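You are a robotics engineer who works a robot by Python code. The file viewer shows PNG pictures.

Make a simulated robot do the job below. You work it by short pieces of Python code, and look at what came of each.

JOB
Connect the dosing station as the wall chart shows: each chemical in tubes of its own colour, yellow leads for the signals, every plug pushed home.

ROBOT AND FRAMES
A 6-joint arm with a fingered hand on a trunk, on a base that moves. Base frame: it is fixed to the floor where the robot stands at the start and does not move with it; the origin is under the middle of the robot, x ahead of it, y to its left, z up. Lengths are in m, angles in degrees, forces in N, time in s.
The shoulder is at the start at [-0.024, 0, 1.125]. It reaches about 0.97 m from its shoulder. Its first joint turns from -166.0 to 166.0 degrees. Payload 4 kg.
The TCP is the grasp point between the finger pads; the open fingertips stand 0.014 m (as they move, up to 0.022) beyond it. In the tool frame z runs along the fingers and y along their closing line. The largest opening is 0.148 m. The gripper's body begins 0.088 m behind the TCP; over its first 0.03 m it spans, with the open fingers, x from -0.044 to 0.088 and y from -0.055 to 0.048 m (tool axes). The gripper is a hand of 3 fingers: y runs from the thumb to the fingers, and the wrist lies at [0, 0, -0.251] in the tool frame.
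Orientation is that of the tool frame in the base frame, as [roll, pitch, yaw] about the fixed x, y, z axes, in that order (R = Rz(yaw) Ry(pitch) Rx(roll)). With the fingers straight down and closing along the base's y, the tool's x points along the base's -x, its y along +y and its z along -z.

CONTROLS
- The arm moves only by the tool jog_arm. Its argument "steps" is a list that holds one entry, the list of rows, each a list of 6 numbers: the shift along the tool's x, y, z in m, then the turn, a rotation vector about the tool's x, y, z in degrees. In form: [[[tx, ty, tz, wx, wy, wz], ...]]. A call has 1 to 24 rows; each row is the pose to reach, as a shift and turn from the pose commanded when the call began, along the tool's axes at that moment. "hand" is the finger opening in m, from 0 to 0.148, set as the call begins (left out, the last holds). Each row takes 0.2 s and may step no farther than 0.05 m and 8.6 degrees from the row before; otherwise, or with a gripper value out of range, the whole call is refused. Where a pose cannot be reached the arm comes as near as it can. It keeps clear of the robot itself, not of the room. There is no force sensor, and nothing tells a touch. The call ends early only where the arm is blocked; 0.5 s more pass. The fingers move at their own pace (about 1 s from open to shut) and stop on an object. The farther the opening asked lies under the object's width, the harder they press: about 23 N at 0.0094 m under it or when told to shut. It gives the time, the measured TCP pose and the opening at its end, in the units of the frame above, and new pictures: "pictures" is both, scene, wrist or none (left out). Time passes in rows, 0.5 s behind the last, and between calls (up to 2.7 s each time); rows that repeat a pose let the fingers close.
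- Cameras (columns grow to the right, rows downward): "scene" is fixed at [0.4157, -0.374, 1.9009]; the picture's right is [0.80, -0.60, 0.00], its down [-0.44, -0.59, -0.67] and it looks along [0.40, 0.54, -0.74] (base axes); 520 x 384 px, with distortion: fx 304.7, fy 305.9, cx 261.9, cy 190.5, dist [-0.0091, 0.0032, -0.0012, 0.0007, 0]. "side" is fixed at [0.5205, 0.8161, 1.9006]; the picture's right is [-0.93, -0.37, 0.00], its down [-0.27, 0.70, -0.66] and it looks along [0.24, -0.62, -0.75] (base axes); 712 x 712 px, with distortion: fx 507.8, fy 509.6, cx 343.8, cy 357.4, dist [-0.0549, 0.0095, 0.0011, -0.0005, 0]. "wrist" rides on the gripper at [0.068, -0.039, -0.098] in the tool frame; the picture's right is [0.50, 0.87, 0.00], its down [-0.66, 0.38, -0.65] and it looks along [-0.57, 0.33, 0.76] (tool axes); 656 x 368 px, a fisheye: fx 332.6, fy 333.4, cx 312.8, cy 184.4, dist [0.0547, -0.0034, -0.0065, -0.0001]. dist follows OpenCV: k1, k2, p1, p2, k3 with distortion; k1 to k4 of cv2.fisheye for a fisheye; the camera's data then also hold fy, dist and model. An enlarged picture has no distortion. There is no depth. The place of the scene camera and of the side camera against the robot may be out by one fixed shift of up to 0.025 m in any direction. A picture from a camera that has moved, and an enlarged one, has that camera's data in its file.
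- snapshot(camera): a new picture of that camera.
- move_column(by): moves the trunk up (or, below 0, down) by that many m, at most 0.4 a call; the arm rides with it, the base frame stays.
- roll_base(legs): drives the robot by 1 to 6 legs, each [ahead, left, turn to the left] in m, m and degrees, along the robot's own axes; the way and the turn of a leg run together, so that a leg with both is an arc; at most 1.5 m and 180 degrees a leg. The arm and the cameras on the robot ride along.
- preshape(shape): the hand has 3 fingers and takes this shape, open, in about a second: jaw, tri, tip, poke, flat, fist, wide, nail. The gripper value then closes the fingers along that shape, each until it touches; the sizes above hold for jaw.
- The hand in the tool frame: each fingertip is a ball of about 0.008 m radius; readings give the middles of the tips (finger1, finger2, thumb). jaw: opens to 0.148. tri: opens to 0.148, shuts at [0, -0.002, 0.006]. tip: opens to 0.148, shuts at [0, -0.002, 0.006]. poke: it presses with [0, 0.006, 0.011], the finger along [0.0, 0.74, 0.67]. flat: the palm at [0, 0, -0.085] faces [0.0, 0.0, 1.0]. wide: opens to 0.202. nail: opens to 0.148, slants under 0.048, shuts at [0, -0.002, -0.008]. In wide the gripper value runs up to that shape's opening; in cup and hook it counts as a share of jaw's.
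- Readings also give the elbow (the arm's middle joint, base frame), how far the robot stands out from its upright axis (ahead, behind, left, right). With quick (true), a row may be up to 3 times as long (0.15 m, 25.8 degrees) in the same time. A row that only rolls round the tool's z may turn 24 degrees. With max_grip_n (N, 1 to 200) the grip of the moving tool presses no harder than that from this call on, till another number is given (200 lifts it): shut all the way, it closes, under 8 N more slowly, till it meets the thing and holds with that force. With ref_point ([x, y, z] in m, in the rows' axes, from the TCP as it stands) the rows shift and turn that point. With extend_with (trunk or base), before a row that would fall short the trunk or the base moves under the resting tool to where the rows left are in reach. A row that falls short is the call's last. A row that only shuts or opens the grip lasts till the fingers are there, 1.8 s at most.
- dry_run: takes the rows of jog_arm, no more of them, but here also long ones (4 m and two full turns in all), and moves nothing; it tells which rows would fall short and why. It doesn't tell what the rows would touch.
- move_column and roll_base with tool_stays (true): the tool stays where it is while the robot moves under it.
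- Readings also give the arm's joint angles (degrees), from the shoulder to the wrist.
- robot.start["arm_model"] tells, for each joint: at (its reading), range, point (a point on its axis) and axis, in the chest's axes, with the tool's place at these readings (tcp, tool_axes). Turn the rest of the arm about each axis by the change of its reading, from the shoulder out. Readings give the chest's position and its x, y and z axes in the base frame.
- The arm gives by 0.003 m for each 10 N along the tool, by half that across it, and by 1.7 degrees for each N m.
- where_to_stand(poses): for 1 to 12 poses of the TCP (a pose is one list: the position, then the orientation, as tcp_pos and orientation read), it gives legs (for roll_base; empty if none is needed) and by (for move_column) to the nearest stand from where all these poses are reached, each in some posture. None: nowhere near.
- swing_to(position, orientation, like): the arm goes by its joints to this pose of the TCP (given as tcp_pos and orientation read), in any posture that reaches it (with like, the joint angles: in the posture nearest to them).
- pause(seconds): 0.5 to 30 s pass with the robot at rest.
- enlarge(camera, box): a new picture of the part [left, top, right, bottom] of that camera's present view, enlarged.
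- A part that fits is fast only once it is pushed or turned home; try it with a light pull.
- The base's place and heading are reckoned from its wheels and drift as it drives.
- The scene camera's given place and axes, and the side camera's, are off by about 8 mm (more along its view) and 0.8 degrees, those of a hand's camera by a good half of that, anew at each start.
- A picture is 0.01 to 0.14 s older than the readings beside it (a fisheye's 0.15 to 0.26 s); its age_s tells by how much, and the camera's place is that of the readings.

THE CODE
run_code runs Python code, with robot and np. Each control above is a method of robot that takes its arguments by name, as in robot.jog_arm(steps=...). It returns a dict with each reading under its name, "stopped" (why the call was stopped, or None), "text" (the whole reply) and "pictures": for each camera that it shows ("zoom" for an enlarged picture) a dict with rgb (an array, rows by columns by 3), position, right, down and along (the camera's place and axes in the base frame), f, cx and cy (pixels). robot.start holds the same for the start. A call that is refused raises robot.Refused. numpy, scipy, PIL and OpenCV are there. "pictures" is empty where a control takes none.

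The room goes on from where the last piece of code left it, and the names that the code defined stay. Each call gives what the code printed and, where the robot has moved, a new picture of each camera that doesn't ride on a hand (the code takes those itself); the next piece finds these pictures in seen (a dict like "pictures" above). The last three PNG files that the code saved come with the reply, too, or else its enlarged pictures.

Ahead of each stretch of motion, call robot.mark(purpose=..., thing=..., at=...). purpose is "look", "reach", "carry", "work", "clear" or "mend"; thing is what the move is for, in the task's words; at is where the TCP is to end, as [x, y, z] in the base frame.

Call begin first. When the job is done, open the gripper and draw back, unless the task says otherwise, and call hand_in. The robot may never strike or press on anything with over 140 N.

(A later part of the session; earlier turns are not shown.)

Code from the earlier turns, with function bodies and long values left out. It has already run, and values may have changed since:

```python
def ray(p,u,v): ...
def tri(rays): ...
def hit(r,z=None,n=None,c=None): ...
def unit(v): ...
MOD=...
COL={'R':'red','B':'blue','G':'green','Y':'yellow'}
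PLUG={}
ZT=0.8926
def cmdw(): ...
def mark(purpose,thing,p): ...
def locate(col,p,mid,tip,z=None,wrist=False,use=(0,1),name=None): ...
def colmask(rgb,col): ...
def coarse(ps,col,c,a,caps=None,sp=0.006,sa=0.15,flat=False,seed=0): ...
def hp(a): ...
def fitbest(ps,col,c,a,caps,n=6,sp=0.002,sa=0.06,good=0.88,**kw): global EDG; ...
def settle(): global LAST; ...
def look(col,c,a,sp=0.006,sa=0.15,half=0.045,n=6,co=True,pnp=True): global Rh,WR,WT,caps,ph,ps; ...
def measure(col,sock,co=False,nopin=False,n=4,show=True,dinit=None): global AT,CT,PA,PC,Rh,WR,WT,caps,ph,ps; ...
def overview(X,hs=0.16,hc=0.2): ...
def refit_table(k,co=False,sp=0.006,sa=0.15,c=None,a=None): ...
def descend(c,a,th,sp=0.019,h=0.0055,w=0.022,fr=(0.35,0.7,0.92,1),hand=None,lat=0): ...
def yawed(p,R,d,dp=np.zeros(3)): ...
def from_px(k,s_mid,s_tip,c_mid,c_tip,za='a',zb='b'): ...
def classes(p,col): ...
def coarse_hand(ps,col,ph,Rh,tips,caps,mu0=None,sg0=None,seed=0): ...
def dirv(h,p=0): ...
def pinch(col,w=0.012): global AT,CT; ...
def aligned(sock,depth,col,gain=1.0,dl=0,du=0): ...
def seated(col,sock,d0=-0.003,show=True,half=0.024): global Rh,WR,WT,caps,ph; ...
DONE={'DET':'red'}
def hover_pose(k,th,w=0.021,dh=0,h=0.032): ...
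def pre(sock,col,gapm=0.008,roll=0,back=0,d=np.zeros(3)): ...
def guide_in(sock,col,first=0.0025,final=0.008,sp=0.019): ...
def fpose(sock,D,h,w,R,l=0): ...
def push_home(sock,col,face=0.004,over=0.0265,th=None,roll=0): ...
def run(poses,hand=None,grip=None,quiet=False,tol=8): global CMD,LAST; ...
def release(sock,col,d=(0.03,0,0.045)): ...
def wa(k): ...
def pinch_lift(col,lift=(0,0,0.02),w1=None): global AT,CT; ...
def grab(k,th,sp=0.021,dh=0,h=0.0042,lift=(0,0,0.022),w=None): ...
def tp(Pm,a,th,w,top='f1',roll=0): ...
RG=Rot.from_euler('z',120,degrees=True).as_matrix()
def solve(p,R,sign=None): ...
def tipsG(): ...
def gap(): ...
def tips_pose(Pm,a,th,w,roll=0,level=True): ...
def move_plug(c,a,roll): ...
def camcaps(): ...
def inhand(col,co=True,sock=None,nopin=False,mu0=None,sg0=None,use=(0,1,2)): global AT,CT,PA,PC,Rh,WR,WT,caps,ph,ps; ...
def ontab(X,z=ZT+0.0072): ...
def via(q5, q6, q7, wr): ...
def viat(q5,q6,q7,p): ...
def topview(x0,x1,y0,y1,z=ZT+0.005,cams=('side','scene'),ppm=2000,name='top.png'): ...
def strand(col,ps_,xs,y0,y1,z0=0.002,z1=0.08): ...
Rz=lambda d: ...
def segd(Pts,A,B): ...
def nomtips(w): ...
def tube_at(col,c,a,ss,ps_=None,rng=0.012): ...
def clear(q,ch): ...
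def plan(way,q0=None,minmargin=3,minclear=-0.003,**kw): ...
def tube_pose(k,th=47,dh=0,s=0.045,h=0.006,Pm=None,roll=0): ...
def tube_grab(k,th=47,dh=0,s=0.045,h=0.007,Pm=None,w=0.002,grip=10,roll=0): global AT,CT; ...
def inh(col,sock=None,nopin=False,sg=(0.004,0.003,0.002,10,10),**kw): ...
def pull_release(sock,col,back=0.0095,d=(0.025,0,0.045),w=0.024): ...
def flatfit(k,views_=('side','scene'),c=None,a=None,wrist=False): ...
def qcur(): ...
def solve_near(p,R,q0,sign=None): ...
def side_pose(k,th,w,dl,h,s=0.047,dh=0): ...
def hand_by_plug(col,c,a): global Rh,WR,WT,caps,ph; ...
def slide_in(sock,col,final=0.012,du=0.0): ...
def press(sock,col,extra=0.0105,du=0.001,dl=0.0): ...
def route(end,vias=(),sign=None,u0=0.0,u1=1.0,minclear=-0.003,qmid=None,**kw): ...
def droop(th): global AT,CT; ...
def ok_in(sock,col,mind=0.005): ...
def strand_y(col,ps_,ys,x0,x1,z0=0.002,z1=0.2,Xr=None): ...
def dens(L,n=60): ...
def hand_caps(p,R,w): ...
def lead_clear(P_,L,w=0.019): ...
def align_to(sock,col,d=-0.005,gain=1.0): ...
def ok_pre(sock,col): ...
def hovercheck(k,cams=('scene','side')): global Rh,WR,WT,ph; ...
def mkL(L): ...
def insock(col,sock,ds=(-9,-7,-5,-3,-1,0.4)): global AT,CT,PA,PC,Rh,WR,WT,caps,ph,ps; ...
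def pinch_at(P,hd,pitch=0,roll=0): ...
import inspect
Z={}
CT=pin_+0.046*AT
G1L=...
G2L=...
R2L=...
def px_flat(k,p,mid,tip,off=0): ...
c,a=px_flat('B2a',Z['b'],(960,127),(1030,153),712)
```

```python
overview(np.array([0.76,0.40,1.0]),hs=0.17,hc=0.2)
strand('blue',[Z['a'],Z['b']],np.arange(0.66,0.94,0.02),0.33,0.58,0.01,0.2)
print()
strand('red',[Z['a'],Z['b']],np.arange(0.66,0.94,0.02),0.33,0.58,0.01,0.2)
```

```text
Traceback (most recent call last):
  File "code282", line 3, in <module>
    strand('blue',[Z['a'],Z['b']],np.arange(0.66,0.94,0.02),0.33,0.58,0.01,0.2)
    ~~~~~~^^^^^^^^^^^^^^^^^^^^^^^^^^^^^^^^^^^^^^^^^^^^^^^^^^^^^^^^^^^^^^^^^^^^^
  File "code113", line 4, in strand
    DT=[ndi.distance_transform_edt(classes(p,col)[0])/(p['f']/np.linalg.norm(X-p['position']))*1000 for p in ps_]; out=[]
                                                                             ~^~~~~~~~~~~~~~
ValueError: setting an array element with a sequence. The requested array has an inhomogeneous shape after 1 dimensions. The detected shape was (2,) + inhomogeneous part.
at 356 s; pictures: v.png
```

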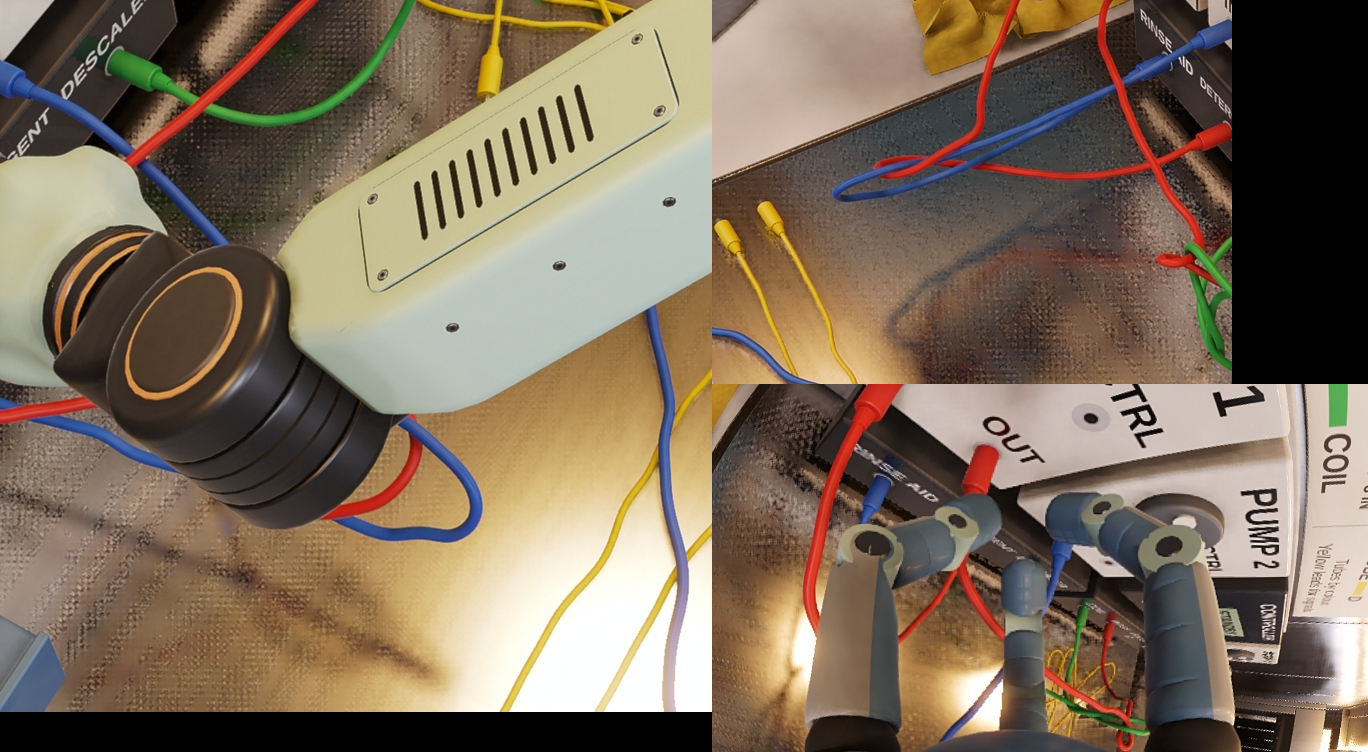

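```python
X=np.array([0.78,0.43,0.98])
strand('blue',[Z['a'],Z['b']],np.arange(0.68,0.94,0.02),0.33,0.58,0.01,0.2)
print()
strand('red',[Z['a'],Z['b']],np.arange(0.70,0.94,0.02),0.33,0.58,0.01,0.2)
print(tri([ray(Z['a'],477,505),ray(Z['b'],835-712,193)]), tri([ray(Z['a'],413,445),ray(Z['b'],878-712,168)]))
```

```text
0.68 [(0.4629, 104.7, 2.4), (0.4478, 110.3, 2.4), (0.45, 120.6, 2.6)]
0.7 [(0.4633, 86.9, 2.4), (0.4696, 99.9, 2.6), (0.4353, 112.2, 2.5), (0.4411, 128.4, 2.7)]
0.72 [(0.4662, 75.6, 2.7), (0.4731, 92.8, 2.1), (0.4282, 112.4, 2.5)]
0.74 []
0.76 []
0.78 []
0.8 []
0.82 []
0.84 [(0.4697, 63.7, 3.0), (0.389, 149.8, 3.5)]
0.86 [(0.4685, 63.7, 2.9), (0.3822, 158.2, 3.4)]
0.88 [(0.4679, 64.1, 3.0)]
0.9 [(0.4691, 58.0, 1.7), (0.3714, 172.1, 4.2)]
0.92 [(0.4706, 64.2, 2.0), (0.3667, 174.8, 3.5)]

0.7 []
0.72 [(0.4586, 99.9, 2.3), (0.4657, 108.9, 2.2)]
0.74 [(0.4674, 85.0, 2.9), (0.4739, 95.0, 2.0)]
0.76 []
0.78 []
0.8 []
0.82 []
0.84 []
0.86 [(0.4981, 155.7, 2.4), (0.332, 185.1, 2.8), (0.3365, 190.0, 1.6)]
0.88 [(0.3704, 173.1, 3.4)]
0.9 [(0.3313, 117.0, 3.4)]
0.92 []
(array([0.6759, 0.453 , 1.0072]), [np.float64(0.000723733000361985), np.float64(0.0007237330003618747)]) (array([0.7104, 0.4435, 1.021 ]), [np.float64(0.001344711797044167), np.float64(0.0013447117970438998)])
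at 356 s; pictures: none, as the robot has not moved
```

```python
B1L=dens(np.array([(0.945,0.366,1.0726),(0.90,0.371,1.065),(0.84,0.389,1.042),(0.72,0.428,1.005),(0.676,0.453,1.007),(0.70,0.468,0.985),(0.84,0.47,0.956),(0.955,0.47,0.9575)]))
R1L=dens(np.array([(0.96,0.525,1.0726),(0.86,0.498,1.048),(0.78,0.44,1.04),(0.735,0.42,1.03),(0.71,0.445,1.02),(0.74,0.467,0.98),(0.85,0.40,0.955),(0.945,0.371,0.9575)]))
FIX={'G1':G1L,'G2':G2L,'R2':R2L,'B1':B1L,'R1':R1L}
def allclear(P_,w=0.019,names=None):
    for n,L in FIX.items():
        if names and n not in names: continue
        print(n,end=': '); lead_clear(P_,L,w)
AT=unit(np.array([0,-np.cos(np.radians(47)),np.sin(np.radians(47))]))
hov=tube_pose('B2a',45,0,s=0.044,h=0.04)
print(hov[0],[np.degrees(solve(hov[0],hov[1],sg)).round(0) for sg in (1,-1)])
P_=route(hov,[np.array([0.84,0.40,1.135]),np.array([0.70,0.30,1.07])],sign=-1,vp=0.04,vr=7.5)
allclear(P_)
```

```text
[0.6594 0.2548 0.9404] [array([ -31.,   23.,  130.,  -70.,   53., -147.]), array([-31.,  22., 130., 110., -53.,  33.])]
rows 13 min clear 0.017 shelf7 at 0 margin 15 min|q6| 52 end q [-31.  22. 130. 110. -53.  33.]
(0.902 0.444 1.130 h-24 p12 r1) (0.839 0.399 1.135 h-29 p9 r4) (0.775 0.355 1.120 h-36 p6 r7) (0.716 0.314 1.086 h-44 p2 r9) (0.678 0.278 1.027 h-54 p-1 r8) (0.662 0.260 0.967 h-60 p-2 r2) (0.659 0.255 0.940 h-62 p-2 r0) (0.659 0.255 0.940 h-62 p-2 r0)
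G1: 213/4 210/3 191/4 175/3 160/3 147/0 138/0 137/0 141/1 146/1 149/1 151/1 152/1
G2: 268/4 247/4 228/4 212/3 198/3 186/0 175/0 168/0 164/0 162/0 162/0 161/1 161/1
R2: 34/3 39/6 49/6 60/6 73/6 92/6 112/0 129/0 134/1 141/12 131/12 127/12 125/12
B1: 60/4 58/3 63/3 68/6 72/6 79/7 87/7 88/8 87/8 93/8 85/9 78/9 74/9
R1: 55/7 72/7 78/7 78/7 76/7 74/7 71/8 75/8 81/8 94/8 81/12 73/12 70/12
at 356 s; pictures: none, as the robot has not moved
```

```python
mark('reach','blue tube plug',tube_pose('B2a',46,0,s=0.044,h=0.007)[0])
r=run(P_,hand=0.019)
```

```text
t 358.8 err [-0.2  1.9 -1.2] [ 0.  -0.3  0.3] w 0.0187 tips [[14.7, 8.6, 6.6], [-14.8, 8.6, 5.8], [-0.1, -17.4, 6.2]] q [-31.  23. 130. 110. -53.  34.]
at 359 s; pictures: scene, side
```

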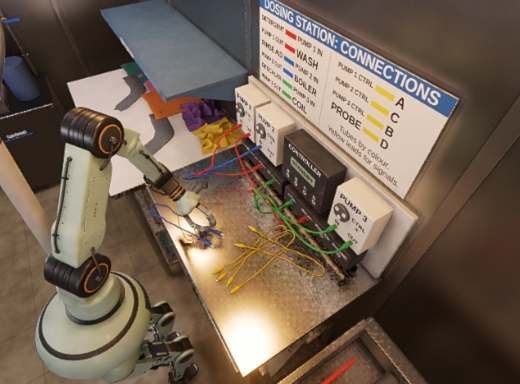

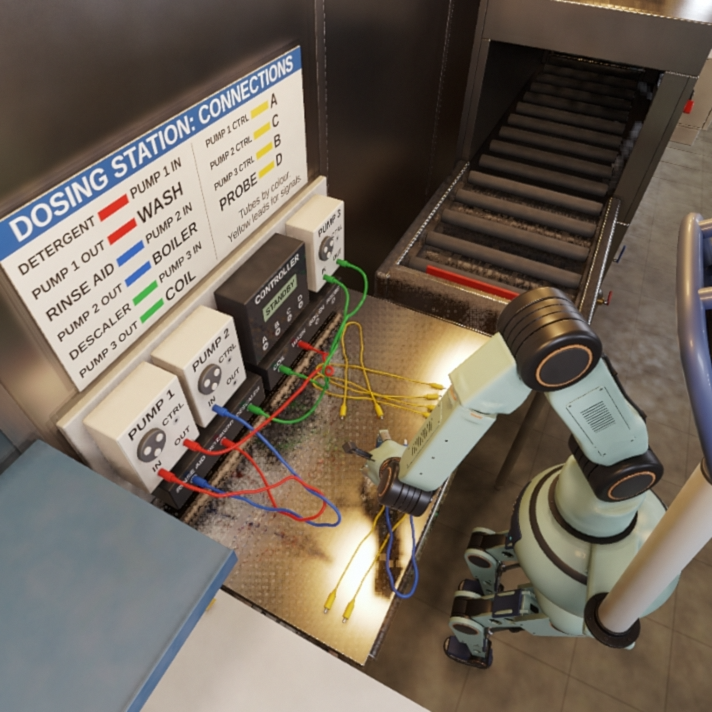

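```python
hovercheck('B2a')
```

```text
socks 0 true-cmd [-0.2  1.9 -1.2]
f1 over table 54.0 along -27.4 lat 0.6 up 48.0 dist 48.0
f2 over table 36.4 along -46.7 lat -14.1 up 31.2 dist 34.2
th over table 36.1 along -46.8 lat 15.7 up 30.9 dist 34.7
at 359 s; pictures: fit.png
```

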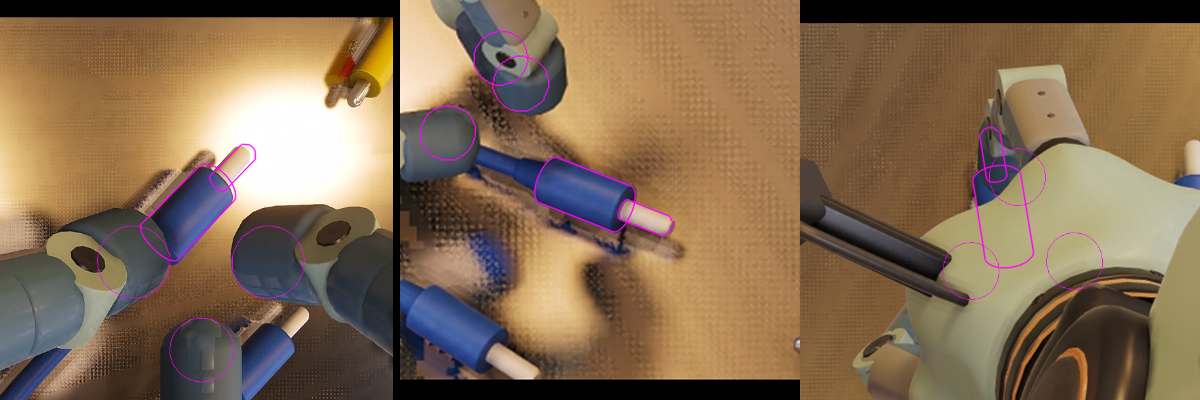

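```python
tube_grab('B2a',46,0,s=0.044,w=0.0)
```

```text
t 360.0 err [1.9 3.3 1.2] [-0.1 -0.5  0.1] w 0.0194 tips [[14.7, 8.6, 6.6], [-14.0, 10.4, 5.5], [0.0, -14.1, 3.9]] q [-31.  28. 130. 105. -53.  40.]
t 361.1 err [-0.3  3.1 -0.2] [-0.1 -0.5  0.3] w 0.0007 tips [[10.1, 6.2, 5.4], [-8.4, 7.3, 6.5], [0.4, -7.7, 5.8]] q [-31.  28. 130. 105. -53.  40.]
at 361 s; pictures: scene, side
```

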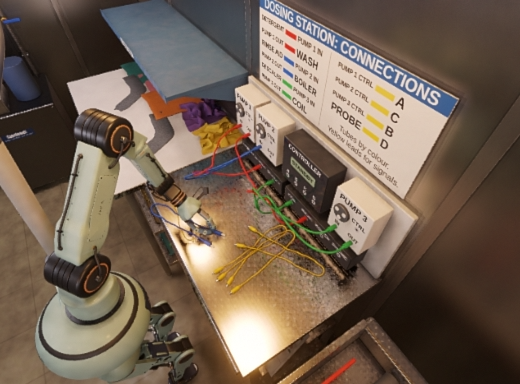

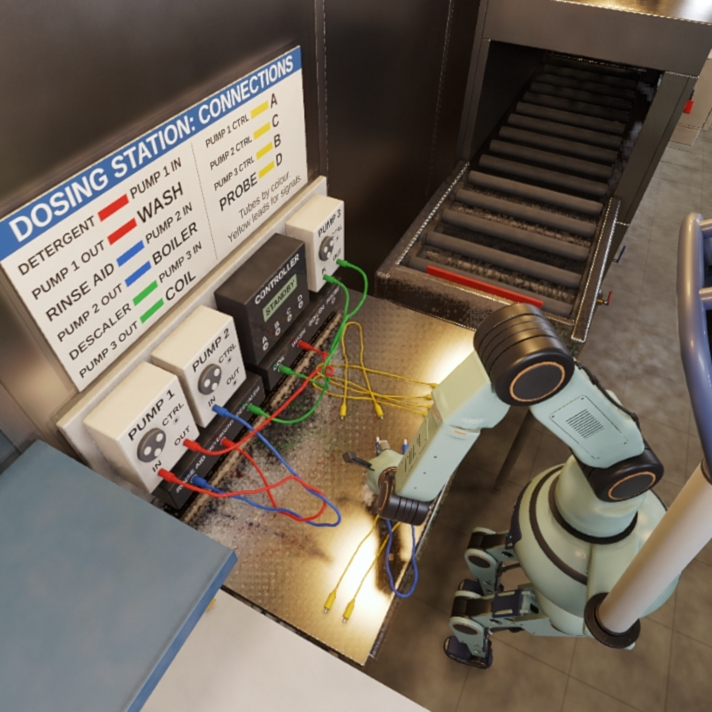

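```python
inh('blue')
```

```text
t 361.1 w 0.0007 gap 17.4 tilt 46.0 side -1.2 | (along,left,up) R,L,top [[-46.1, -9.2, 2.1], [-46.1, 8.2, 2.7], [-35.9, 0.8, 14.0]] [(87, 0.92), (134, 0.88), (48, 0.23)] socks 0 [0.6815 0.2135 0.8995] heading -60.8 pitch 0.3
at 361 s; pictures: fit.png
```

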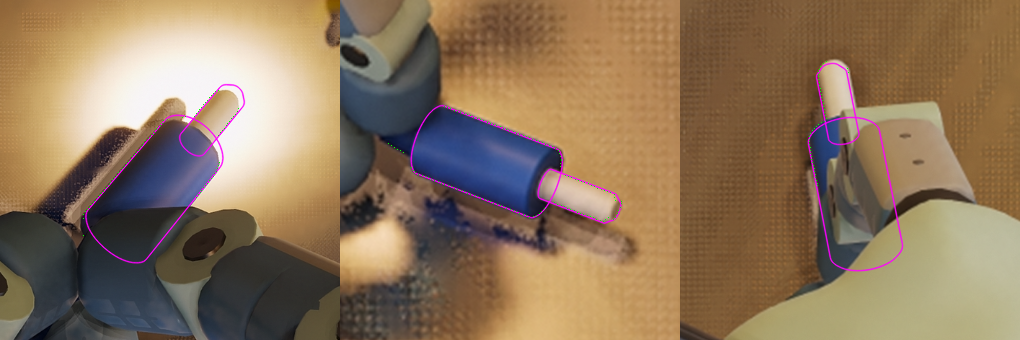

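```python
droop(57); ph=cmdw()[0]+0.001
end=pre('P2OUT','blue',gapm=0.012,roll=0)
p0=cmdw()[0]
P_=route(end,[p0+np.array([0.004,0.002,0.05]),np.array([0.72,0.275,1.06]),np.array([0.80,0.295,1.115]),np.array([0.865,0.302,1.105])],sign=-1,u0=0.04,u1=0.85,vp=0.028,vr=6)
allclear(P_,0.0,['R2','B1','G1'])
def plugpath(P_,names=None,pl=0.016):
    out=[]
    for p,R in P_:
        Rg=R@RG; f=p+Rg@CT; a=Rg@AT
        pts=np.array([f+a*s for s in np.linspace(-0.045,pl,8)])
        best=min((np.linalg.norm(pts[:,None]-L[None],axis=2).min(),n) for n,L in FIX.items() if not names or n in names)
        out.append('%d%s'%(best[0]*1000,best[1]))
    print('plug-to-tubes',' '.join(out))
plugpath(P_)
```

```text
rows 17 min clear 0.038 table0 at 0 margin 8 min|q6| 22 end q [-14.  16. 114.  55. -22.  17.]
(0.660 0.253 0.926 h-60 p-11 r2) (0.667 0.257 0.976 h-51 p-12 r6) (0.690 0.265 1.021 h-40 p-10 r10) (0.718 0.274 1.058 h-29 p-7 r11) (0.753 0.285 1.093 h-19 p-3 r10) (0.799 0.295 1.115 h-10 p0 r5) (0.851 0.301 1.109 h-4 p1 r0) (0.885 0.302 1.092 h-5 p0 r0) (0.897 0.301 1.080 h-5 p-0 r0) (0.897 0.301 1.080 h-5 p-0 r0)
G1: 159/2 154/1 147/1 139/1 129/1 119/1 111/1 106/0 103/0 99/3 93/4 86/4 77/5 73/5 71/5 71/5 71/5
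R2: 129/12 134/12 144/12 138/1 124/1 112/1 103/0 89/0 76/0 65/0 50/3 32/3 21/3 15/4 8/4 4/4 0/5
B1: 74/10 88/9 103/9 100/8 97/8 97/8 99/8 101/8 103/8 103/8 96/7 83/7 67/7 53/7 40/8 33/8 28/8
plug-to-tubes 158G1 145G1 129G1 111G1 95G1 84G1 72R2 51R2 35R2 34R2 41R2 40R2 35R2 37R2 42R2 46R2 50R2
at 361 s; pictures: none, as the robot has not moved
```

```python
mark('carry','blue tube plug to PUMP 2 OUT',end[0])
r=run(P_); print(gap())
```

```text
t 365.1 err [-1.6  3.7 -0.6] [-0.1 -0.7 -0.1] w 0.0002 tips [[5.7, 3.9, 4.4], [-8.4, 7.3, 6.5], [0.4, -7.7, 5.8]] q [-15.  16. 114.  54. -23.  18.]
17.40488437192273
at 365 s; pictures: scene, side
```

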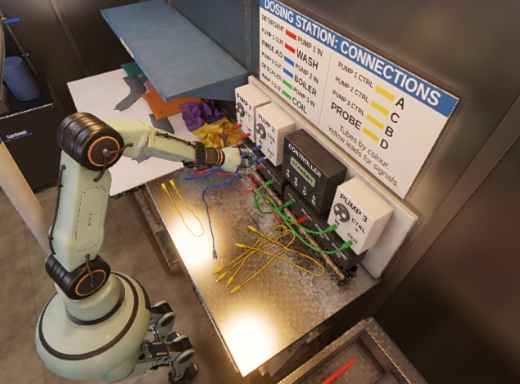

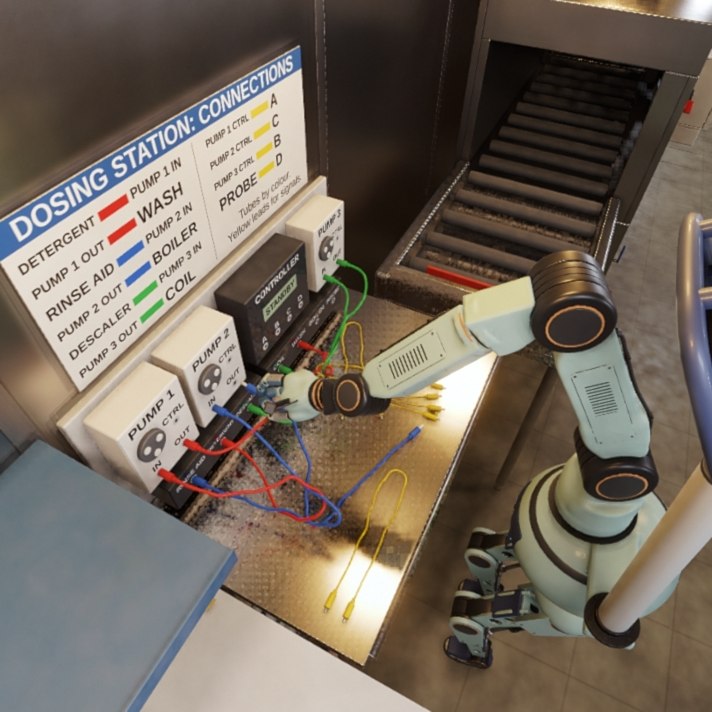

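```python
inh('blue',sock='P2OUT')
```

```text
t 365.1 w 0.0002 gap 17.4 tilt 50.1 side 1.6 | (along,left,up) R,L,top [[-45.6, -9.8, 2.7], [-46.5, 7.6, 3.2], [-40.7, 0.3, 12.1]] [(75, 0.49), (139, 0.75), (147, 0.64)] socks 4 [0.9435 0.2943 1.0781] heading -8.3 pitch 7.6
  tip (depth,left,up) [-15.22  -2.57   7.64] face [-30.98  -1.75   5.54] yaw -3.0 pitch 7.6 hand-cmd [-2.2  1.1  1. ]
at 365 s; pictures: fit.png
```

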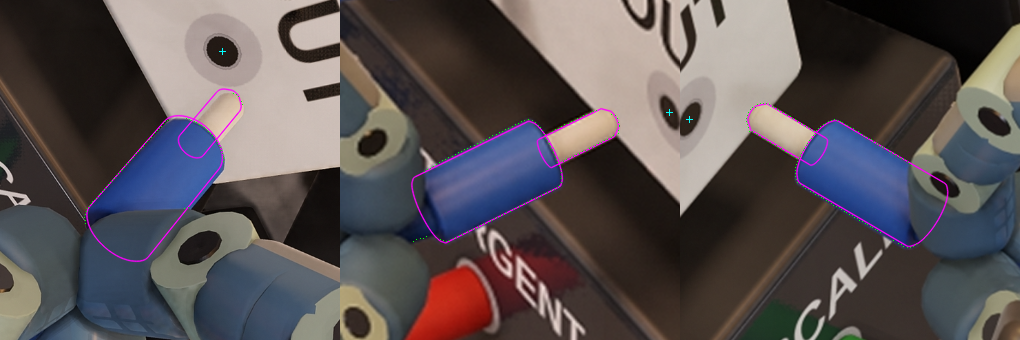

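```python
align_to('P2OUT','blue')
```

```text
[-12.  17. 107.  90. -12. -22.] (np.float64(0.059516465790143594), 'panel2')
t 366.2 err [-2.4  1.3 -0.2] [ 0.1 -0.5 -0.1] w 0.0002 tips [[5.7, 3.9, 4.4], [-8.4, 7.3, 6.5], [0.4, -7.7, 5.8]] q [-12.  17. 108.  87. -12. -18.]
at 366 s; pictures: scene, side
```

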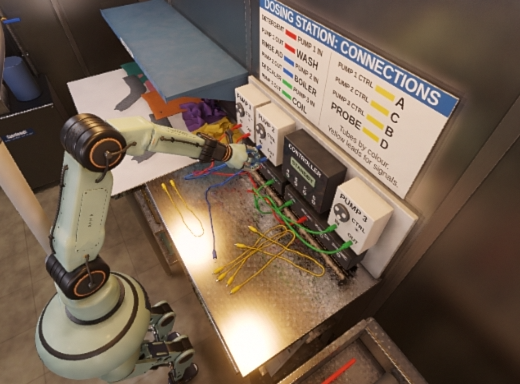

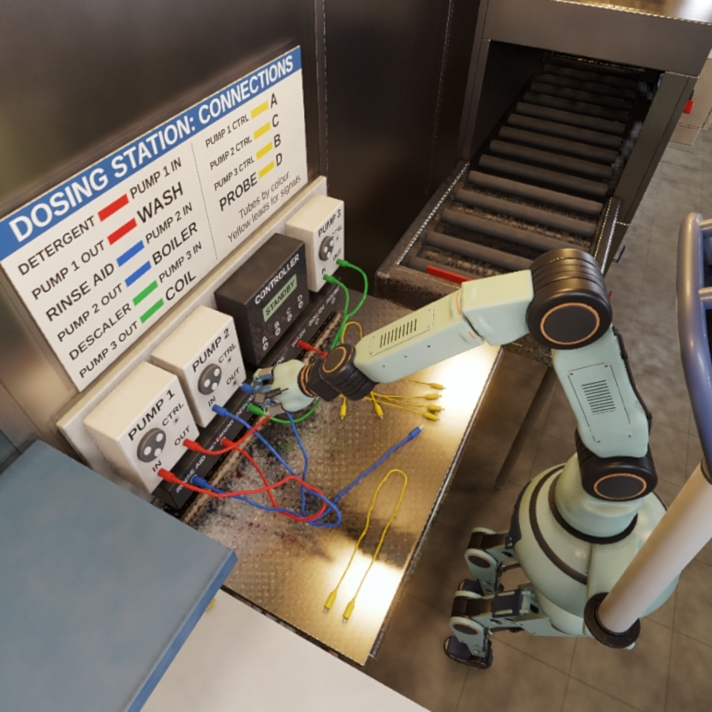

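```python
inh('blue',sock='P2OUT',sg=(.002,.002,.002,5,5)); print(ok_pre('P2OUT','blue'))
```

```text
t 366.2 w 0.0002 gap 17.4 tilt 48.8 side 3.5 | (along,left,up) R,L,top [[-44.7, -10.3, 3.1], [-46.2, 7.0, 3.6], [-40.0, 0.0, 12.4]] [(116, 0.84), (117, 0.65), (121, 0.65)] socks 4 [0.9546 0.2943 1.0722] heading -7.2 pitch 1.1
  tip (depth,left,up) [-4.08 -1.3  -0.06] face [-19.98  -0.77  -0.38] yaw -1.9 pitch 1.1 hand-cmd [-0.7  1.3  0.1]
True
at 366 s; pictures: fit.png
```

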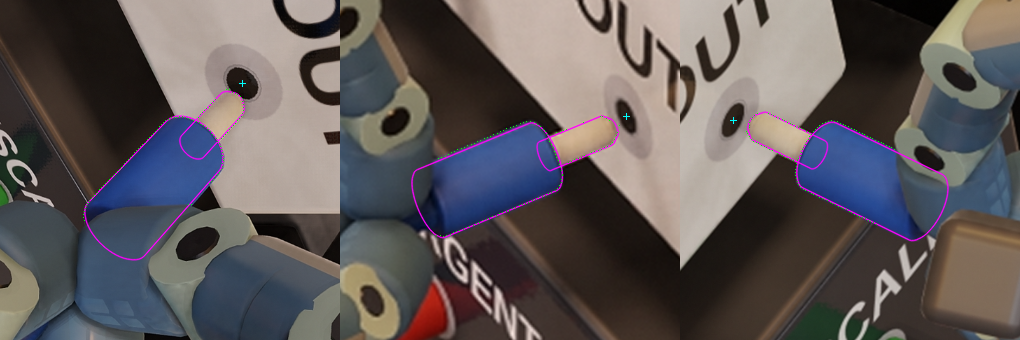

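```python
slide_in('P2OUT','blue')
```

```text
t 367.7 err [-2.6  2.2  0.1] [-0.3 -0.2  0.1] w 0.0002 tips [[5.7, 3.9, 4.4], [-8.0, 6.1, 7.2], [0.4, -7.7, 5.8]] q [-10.  18. 104. 106. -10. -40.]
at 368 s; pictures: scene, side
```

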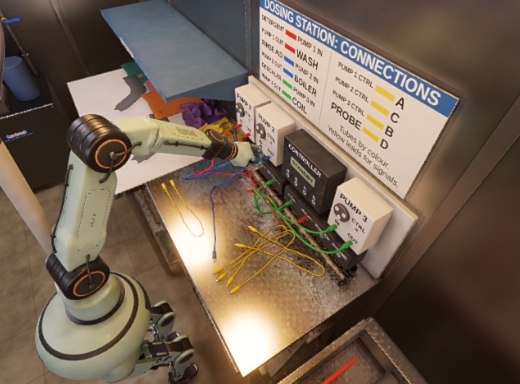

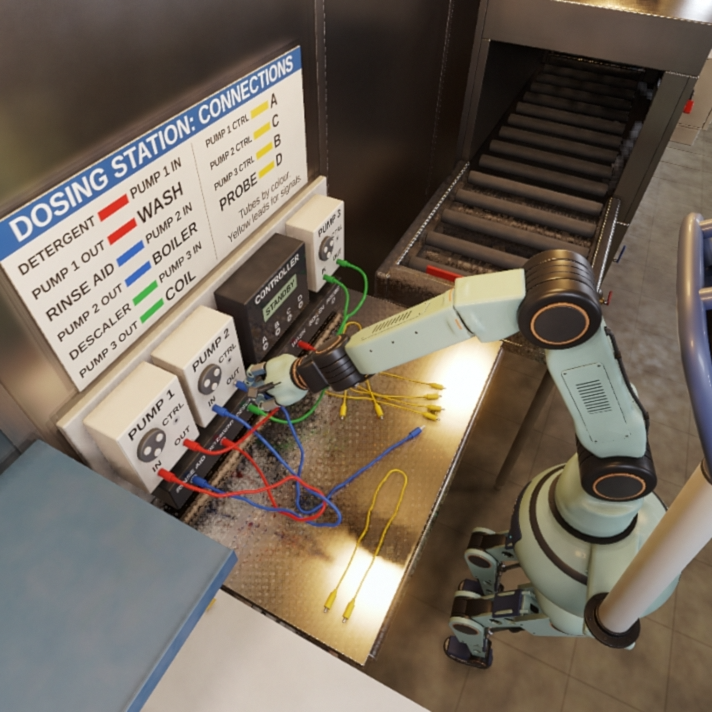

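```python
insock('blue','P2OUT'); print(ok_in('P2OUT','blue'))
```

```text
P2OUT face [-6.02 -0.21  0.14] yaw -0.3 pitch 1.0 [(87, 0.67), (75, 0.85)] pinch behind face 44.9 gap 16.2 hand-cmd [-2.5  1.2  0.6]
True
at 368 s; pictures: fit.png
```

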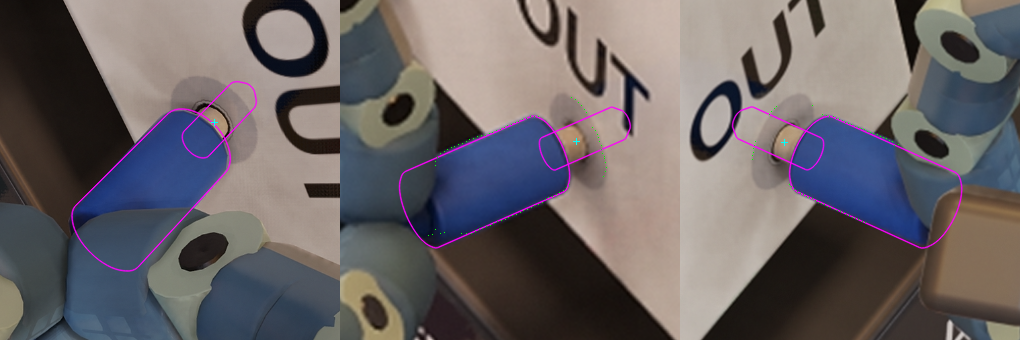

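```python
press('P2OUT','blue',du=0.0005)
```

```text
t 369.1 err [-6.7  3.2  1.2] [-0.2  0.2  0.2] w 0.0002 tips [[4.3, 3.4, 3.5], [-10.8, 4.5, 6.8], [-0.8, -8.3, 7.8]] q [-10.  20. 100. 116. -11. -50.]
at 369 s; pictures: scene, side
```

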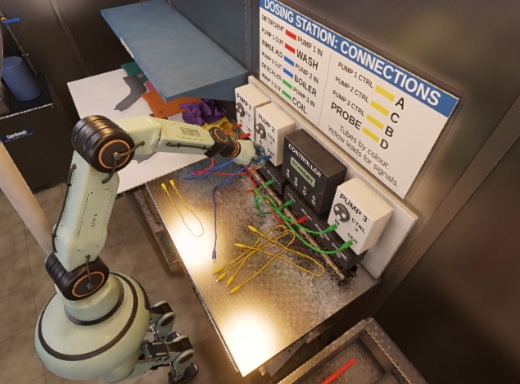

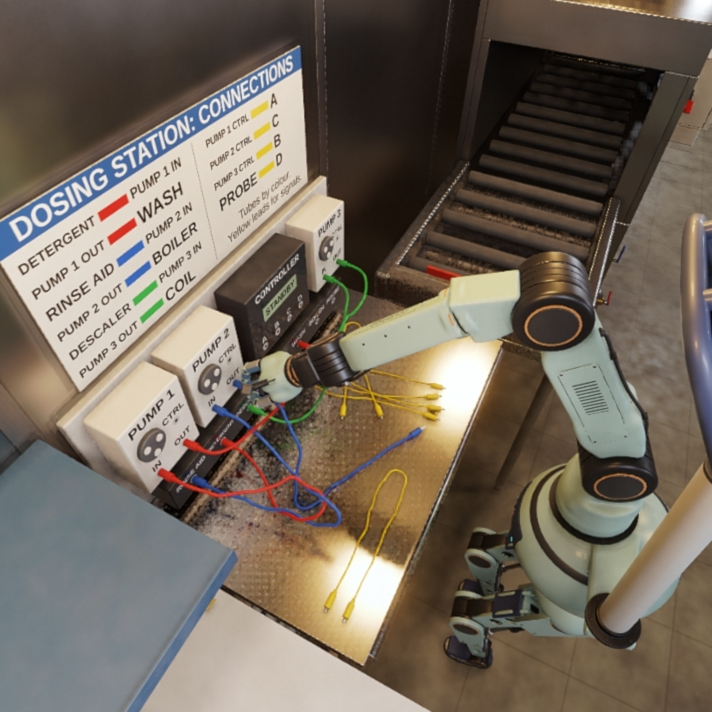

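```python
insock('blue','P2OUT')
```

```text
P2OUT face [0.54 0.05 0.33] yaw -0.9 pitch 0.6 [(78, 0.88), (49, 1.0)] pinch behind face 41.0 gap 16.3 hand-cmd [-7.5  1.4  1.2]
at 369 s; pictures: fit.png
```

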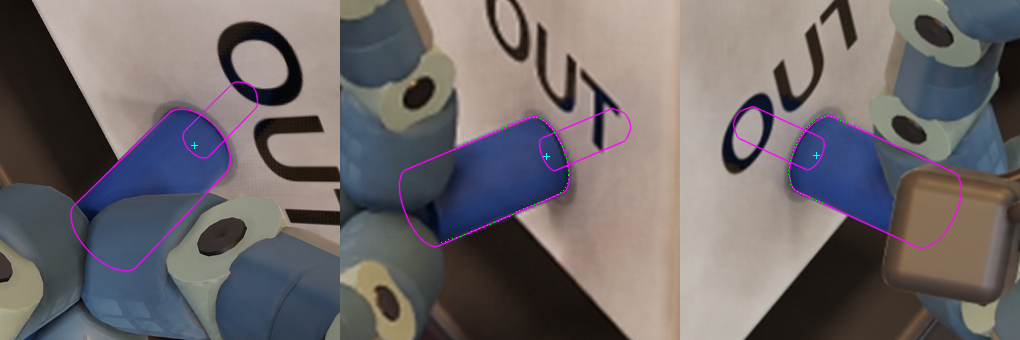

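```python
pull_release('P2OUT','blue',back=0.0098,d=(0.022,0.002,0.045),w=0.022)
```

```text
t 370.2 err [-0.6  2.6 -0.5] [-0.2 -0.2  0.2] w 0.0002 tips [[4.3, 3.4, 3.5], [-10.8, 4.5, 6.8], [-0.8, -8.3, 7.8]] q [-10.  19. 102. 111. -10. -45.]
t 372.2 err [0.5 2.8 1.4] [-0.2 -0.3  0.1] w 0.0218 tips [[15.3, 8.7, 6.2], [-17.0, 10.2, 6.2], [-0.1, -18.7, 6.3]] q [-11.  13. 103. 129. -14. -62.]
at 372 s; pictures: scene, side
```

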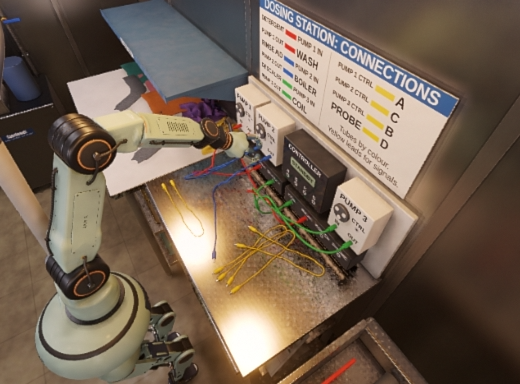

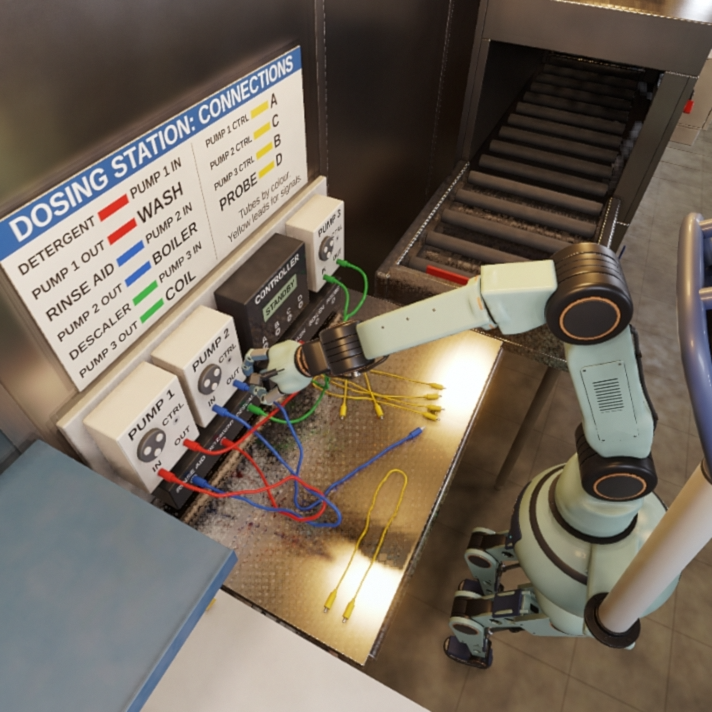

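```python
seated('blue','P2OUT',0); DONE['P2OUT']='B2a'
overview(np.array([0.72,0.28,0.95]),hs=0.24,hc=0.26)
```

```text
P2OUT face [0.54 0.1  0.21] yaw -0.9 pitch -0.2 [(126, 0.64), (109, 0.64), (105, 0.9)]
at 372 s; pictures: seat.png, v.png
```

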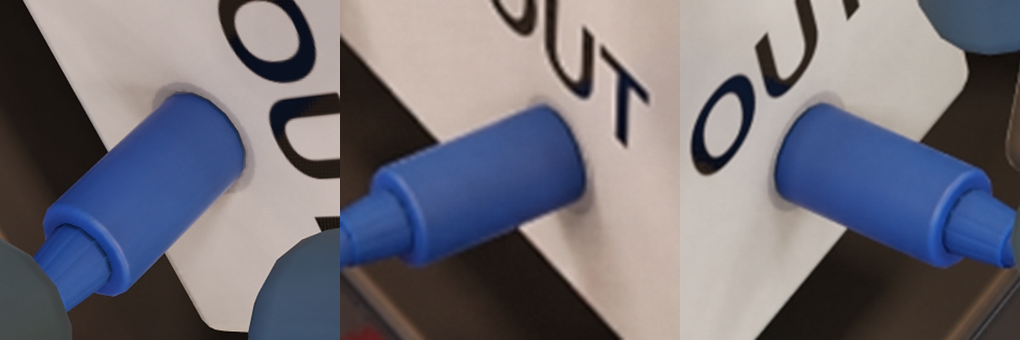

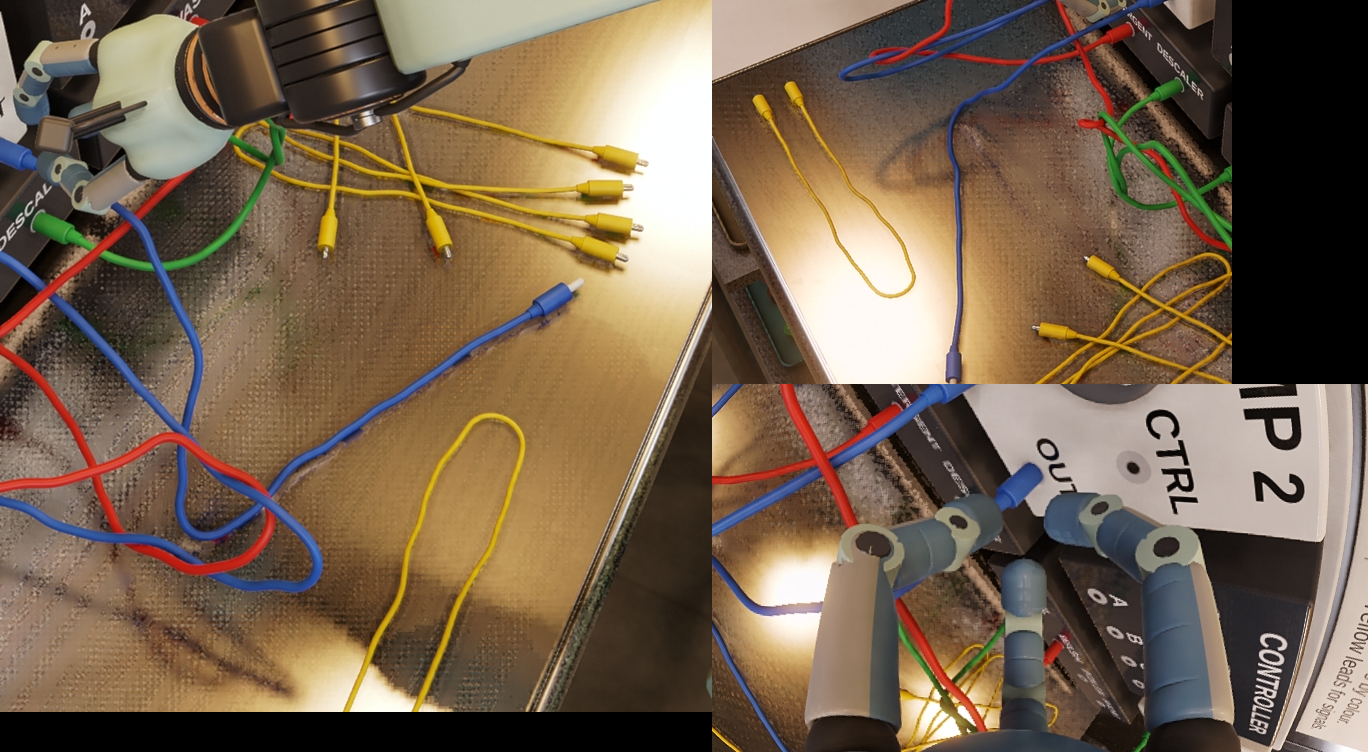

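```python
Za=Z['a']
init={'B2b':((552,299),(583,282)),'Y4b':((598,251),(628,260)),'Y4a':((614,224),(643,228)),'Y3b':((605,189),(633,188)),'Y3a':((620,157),(648,163)),'Y2a':((327,232),(325,258)),'Y2b':((440,234),(450,259))}
for k,(m,t) in init.items():
    c,a=px_flat(k,Za,m,t)
    try: flatfit(k,('side','scene'),c,a)
    except Exception as e: print(k,'ERR',e)
topview(0.5,0.95,-0.2,0.3,ppm=1500)
```

```text
B2b [0.6048 0.1429 0.8998] heading -122.8 pitch 0.4 [(181, 1.0), (144, 0.74)]
Y4b [0.5783 0.0971 0.8987] heading 177.5 pitch -0.4 [(158, 0.83), (147, 0.76)]
Y4a [0.5746 0.0668 0.8988] heading -171.0 pitch 0.2 [(171, 0.64), (131, 0.44)]
Y3b [0.5913 0.033  0.8989] heading -157.2 pitch -0.4 [(166, 0.7), (138, 0.64)]
Y3a [0.5874 0.0027 0.899 ] heading -178.4 pitch 0.0 [(159, 0.74), (133, 0.59)]
Y2a [0.7853 0.1746 0.8989] heading 104.9 pitch -3.1 [(132, 0.86), (120, 0.72)]
Y2b [0.701  0.1398 0.8989] heading 128.9 pitch -4.6 [(137, 0.87), (136, 0.66)]
at 372 s; pictures: top.png
```

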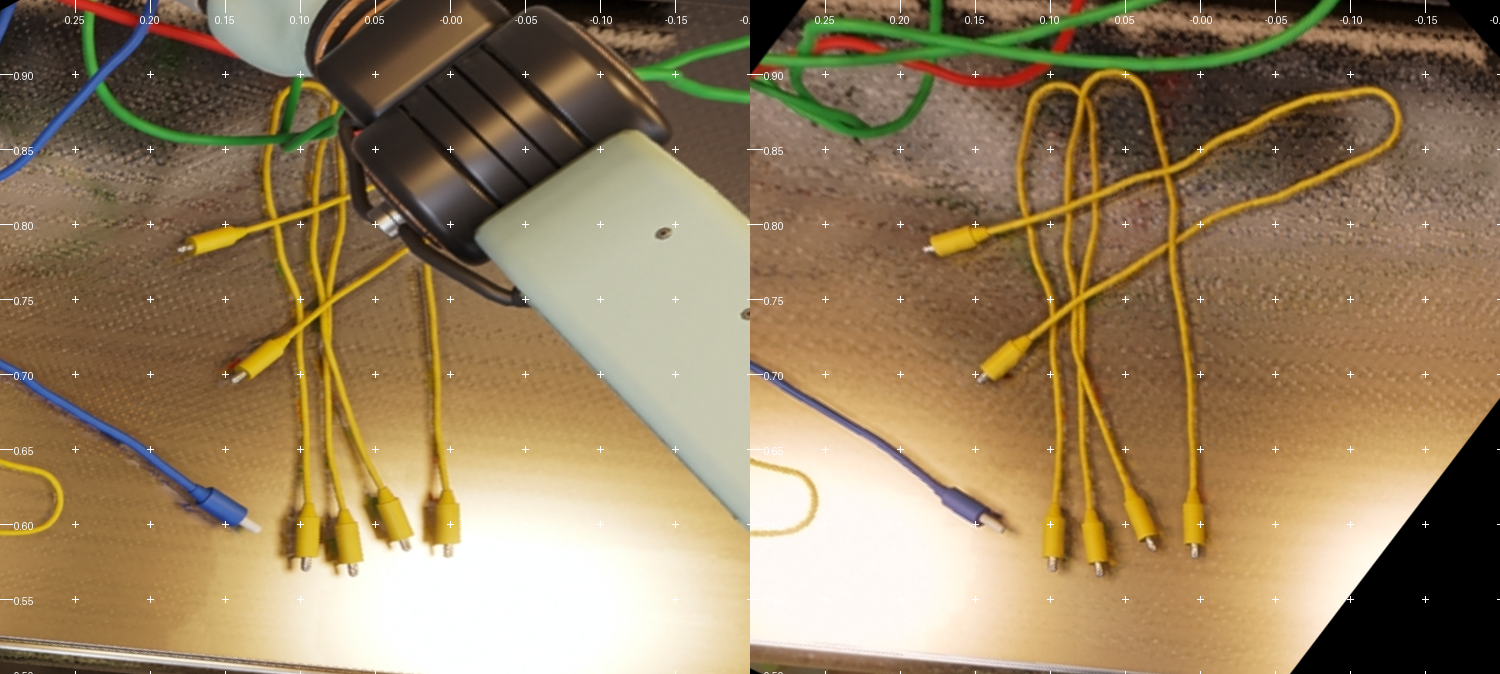

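```python
def setnom(tilt,side=0,s=0.046,pin_=np.array([0.003,0.003,0.007])):
    global AT,CT
    th,sd=np.radians(tilt),np.radians(side)
    AT=np.array([np.sin(sd),-np.cos(sd)*np.cos(th),np.cos(sd)*np.sin(th)]); CT=pin_+s*AT
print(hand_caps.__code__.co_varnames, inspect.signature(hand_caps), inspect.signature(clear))
for tilt in (50,57):
  setnom(tilt)
  for roll in (-45,-25,0,25,45):
    e0=pre('BOILER','blue',gapm=0.012,roll=roll); e1=pre('BOILER','blue',gapm=-0.02,roll=roll)
    q=solve(e1[0],e1[1],-1); q2=solve(e1[0],e1[1],1)
    print('tilt',tilt,'roll',roll,np.degrees(q).round(0),np.degrees(q2).round(0))
    allclear([e0,e1],0.0,['G1','G2','R2'])
```

```text
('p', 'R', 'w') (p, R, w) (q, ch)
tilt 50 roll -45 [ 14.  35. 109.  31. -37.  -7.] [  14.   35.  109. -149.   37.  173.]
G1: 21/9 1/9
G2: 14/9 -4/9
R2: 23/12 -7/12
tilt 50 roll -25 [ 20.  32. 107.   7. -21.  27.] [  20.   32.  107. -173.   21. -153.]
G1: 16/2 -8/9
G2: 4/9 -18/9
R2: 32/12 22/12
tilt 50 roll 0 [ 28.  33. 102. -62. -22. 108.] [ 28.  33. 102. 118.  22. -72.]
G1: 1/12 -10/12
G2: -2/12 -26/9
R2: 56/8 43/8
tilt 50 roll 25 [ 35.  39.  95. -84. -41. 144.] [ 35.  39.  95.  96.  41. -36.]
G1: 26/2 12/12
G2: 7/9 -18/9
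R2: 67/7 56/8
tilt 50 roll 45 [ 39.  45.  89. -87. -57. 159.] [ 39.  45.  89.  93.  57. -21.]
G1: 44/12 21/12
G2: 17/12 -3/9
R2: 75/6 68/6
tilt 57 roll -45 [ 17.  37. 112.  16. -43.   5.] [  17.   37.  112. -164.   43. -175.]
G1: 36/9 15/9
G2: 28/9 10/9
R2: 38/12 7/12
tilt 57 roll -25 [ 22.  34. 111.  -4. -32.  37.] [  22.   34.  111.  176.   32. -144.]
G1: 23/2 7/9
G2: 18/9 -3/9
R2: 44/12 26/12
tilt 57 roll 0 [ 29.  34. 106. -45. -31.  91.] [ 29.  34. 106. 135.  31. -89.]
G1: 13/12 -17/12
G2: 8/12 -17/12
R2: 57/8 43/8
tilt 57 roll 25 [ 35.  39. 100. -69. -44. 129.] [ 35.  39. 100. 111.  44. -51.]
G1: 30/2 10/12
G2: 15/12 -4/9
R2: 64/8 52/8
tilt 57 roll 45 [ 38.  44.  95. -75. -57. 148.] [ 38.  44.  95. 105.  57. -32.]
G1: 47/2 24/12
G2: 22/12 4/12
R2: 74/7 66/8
at 372 s; pictures: none, as the robot has not moved
```

```python
setnom(53)
for roll in (-45,0,30,45):
    e1=pre('BOILER','blue',gapm=-0.02,roll=roll)
    print('roll',roll)
    for i,c in enumerate(hand_caps(e1[0],e1[1],0.0)):
        if i in (2,5,8,9,10,11,12,13): print(i,np.round(c[0],3),np.round(c[1],3),c[2])
```

```text
roll -45
2 [0.899 0.014 1.007] [0.854 0.03  1.02 ] 0.013
5 [ 0.848 -0.053  0.996] [ 0.818 -0.018  1.011] 0.013
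8 [0.854 0.006 0.936] [0.822 0.025 0.968] 0.013
9 [0.808 0.028 1.013] [0.784 0.044 1.027] 0.052
10 [0.784 0.044 1.027] [0.708 0.094 1.069] 0.05
11 [0.812 0.064 1.007] [0.845 0.106 0.981] 0.009
12 [0.844 0.104 0.982] [0.843 0.111 0.983] 0.019
roll 0
2 [ 0.895 -0.034  1.03 ] [ 0.848 -0.03   1.047] 0.013
5 [ 0.847 -0.072  0.971] [ 0.814 -0.057  1.005] 0.013
8 [0.854 0.012 0.971] [0.82  0.003 1.005] 0.013
9 [ 0.803 -0.026  1.038] [ 0.777 -0.023  1.057] 0.052
10 [ 0.777 -0.023  1.057] [ 0.698 -0.016  1.117] 0.05
11 [0.806 0.004 1.059] [0.84  0.051 1.073] 0.009
12 [0.839 0.049 1.072] [0.837 0.053 1.077] 0.019
roll 30
2 [ 0.891 -0.069  1.022] [ 0.844 -0.074  1.037] 0.013
5 [ 0.847 -0.072  0.95 ] [ 0.812 -0.076  0.986] 0.013
8 [0.853 0.001 0.992] [ 0.817 -0.024  1.016] 0.013
9 [ 0.799 -0.065  1.029] [ 0.773 -0.072  1.046] 0.052
10 [ 0.773 -0.072  1.046] [ 0.691 -0.095  1.098] 0.05
11 [ 0.802 -0.05   1.062] [ 0.834 -0.016  1.099] 0.009
12 [ 0.833 -0.017  1.098] [ 0.831 -0.016  1.104] 0.019
roll 45
2 [ 0.89  -0.084  1.011] [ 0.843 -0.092  1.024] 0.013
5 [ 0.847 -0.068  0.94 ] [ 0.812 -0.081  0.973] 0.013
8 [ 0.853 -0.009  1.   ] [ 0.816 -0.038  1.016] 0.013
9 [ 0.798 -0.081  1.017] [ 0.771 -0.092  1.031] 0.052
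10 [ 0.771 -0.092  1.031] [ 0.687 -0.127  1.073] 0.05
11 [ 0.799 -0.075  1.053] [ 0.831 -0.053  1.099] 0.009
12 [ 0.83  -0.053  1.097] [ 0.827 -0.054  1.103] 0.019
at 372 s; pictures: none, as the robot has not moved
```

```python
overview(np.array([0.78,0.33,0.98]),hs=0.15,hc=0.18)
print(tri([ray(Z['a'],0,0),ray(Z['b'],0,0)]) if False else '')
X=np.array([0.78,0.33,0.98])
strand('blue',[Z['a'],Z['b']],np.arange(0.68,0.88,0.02),0.24,0.42,0.002,0.2)
print([ (j['range']) for j in robot.start['arm_model']['joints']] if 'joints' in robot.start['arm_model'] else robot.start['arm_model'].keys())
setnom(47)
for dh in (0,12):
    hov=tube_pose('B2b',45,dh,s=0.044,h=0.04)
    print(dh,hov[0].round(3),[np.degrees(solve(hov[0],hov[1],sg)).round(0) for sg in (1,-1)])
```

```text
0.68 [(0.3893, 163.8, 2.8), (0.3977, 174.3, 2.8)]
0.7 [(0.287, 5.5, 2.1), (0.4027, 143.1, 2.7), (0.4122, 156.6, 2.0)]
0.72 [(0.3229, 5.9, 2.1)]
0.74 [(0.3589, 11.2, 2.5), (0.367, 20.5, 1.5)]
0.76 [(0.4047, 4.2, 2.1), (0.3923, 39.1, 2.8)]
0.78 [(0.4188, 114.2, 2.3), (0.4016, 146.4, 2.9)]
0.8 [(0.3929, 54.6, 1.7), (0.3913, 57.3, 1.9), (0.3679, 82.9, 2.7), (0.4045, 128.5, 3.0), (0.407, 136.8, 3.0), (0.3652, 175.3, 3.1)]
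0.82 [(0.3764, 70.9, 2.9), (0.336, 128.9, 3.0), (0.3983, 139.1, 3.3), (0.3505, 190.1, 3.4)]
0.84 [(0.3716, 86.2, 3.0), (0.3897, 147.6, 3.6), (0.3239, 150.8, 2.5)]
0.86 [(0.3652, 101.6, 2.9), (0.3825, 155.8, 3.0), (0.3083, 168.2, 3.0)]
dict_keys(['at', 'range', 'point', 'axis', 'slides', 'tcp', 'tool_axes'])
0 [0.629 0.18  0.94 ] [array([ -13.,   31.,  109.,  -33.,   73., -143.]), array([-13.,  31., 109., 147., -73.,  37.])]
12 [0.629 0.18  0.94 ] [array([ -16.,   28.,  114.,  -40.,   68., -145.]), array([-16.,  28., 114., 140., -68.,  35.])]
at 372 s; pictures: v.png
```

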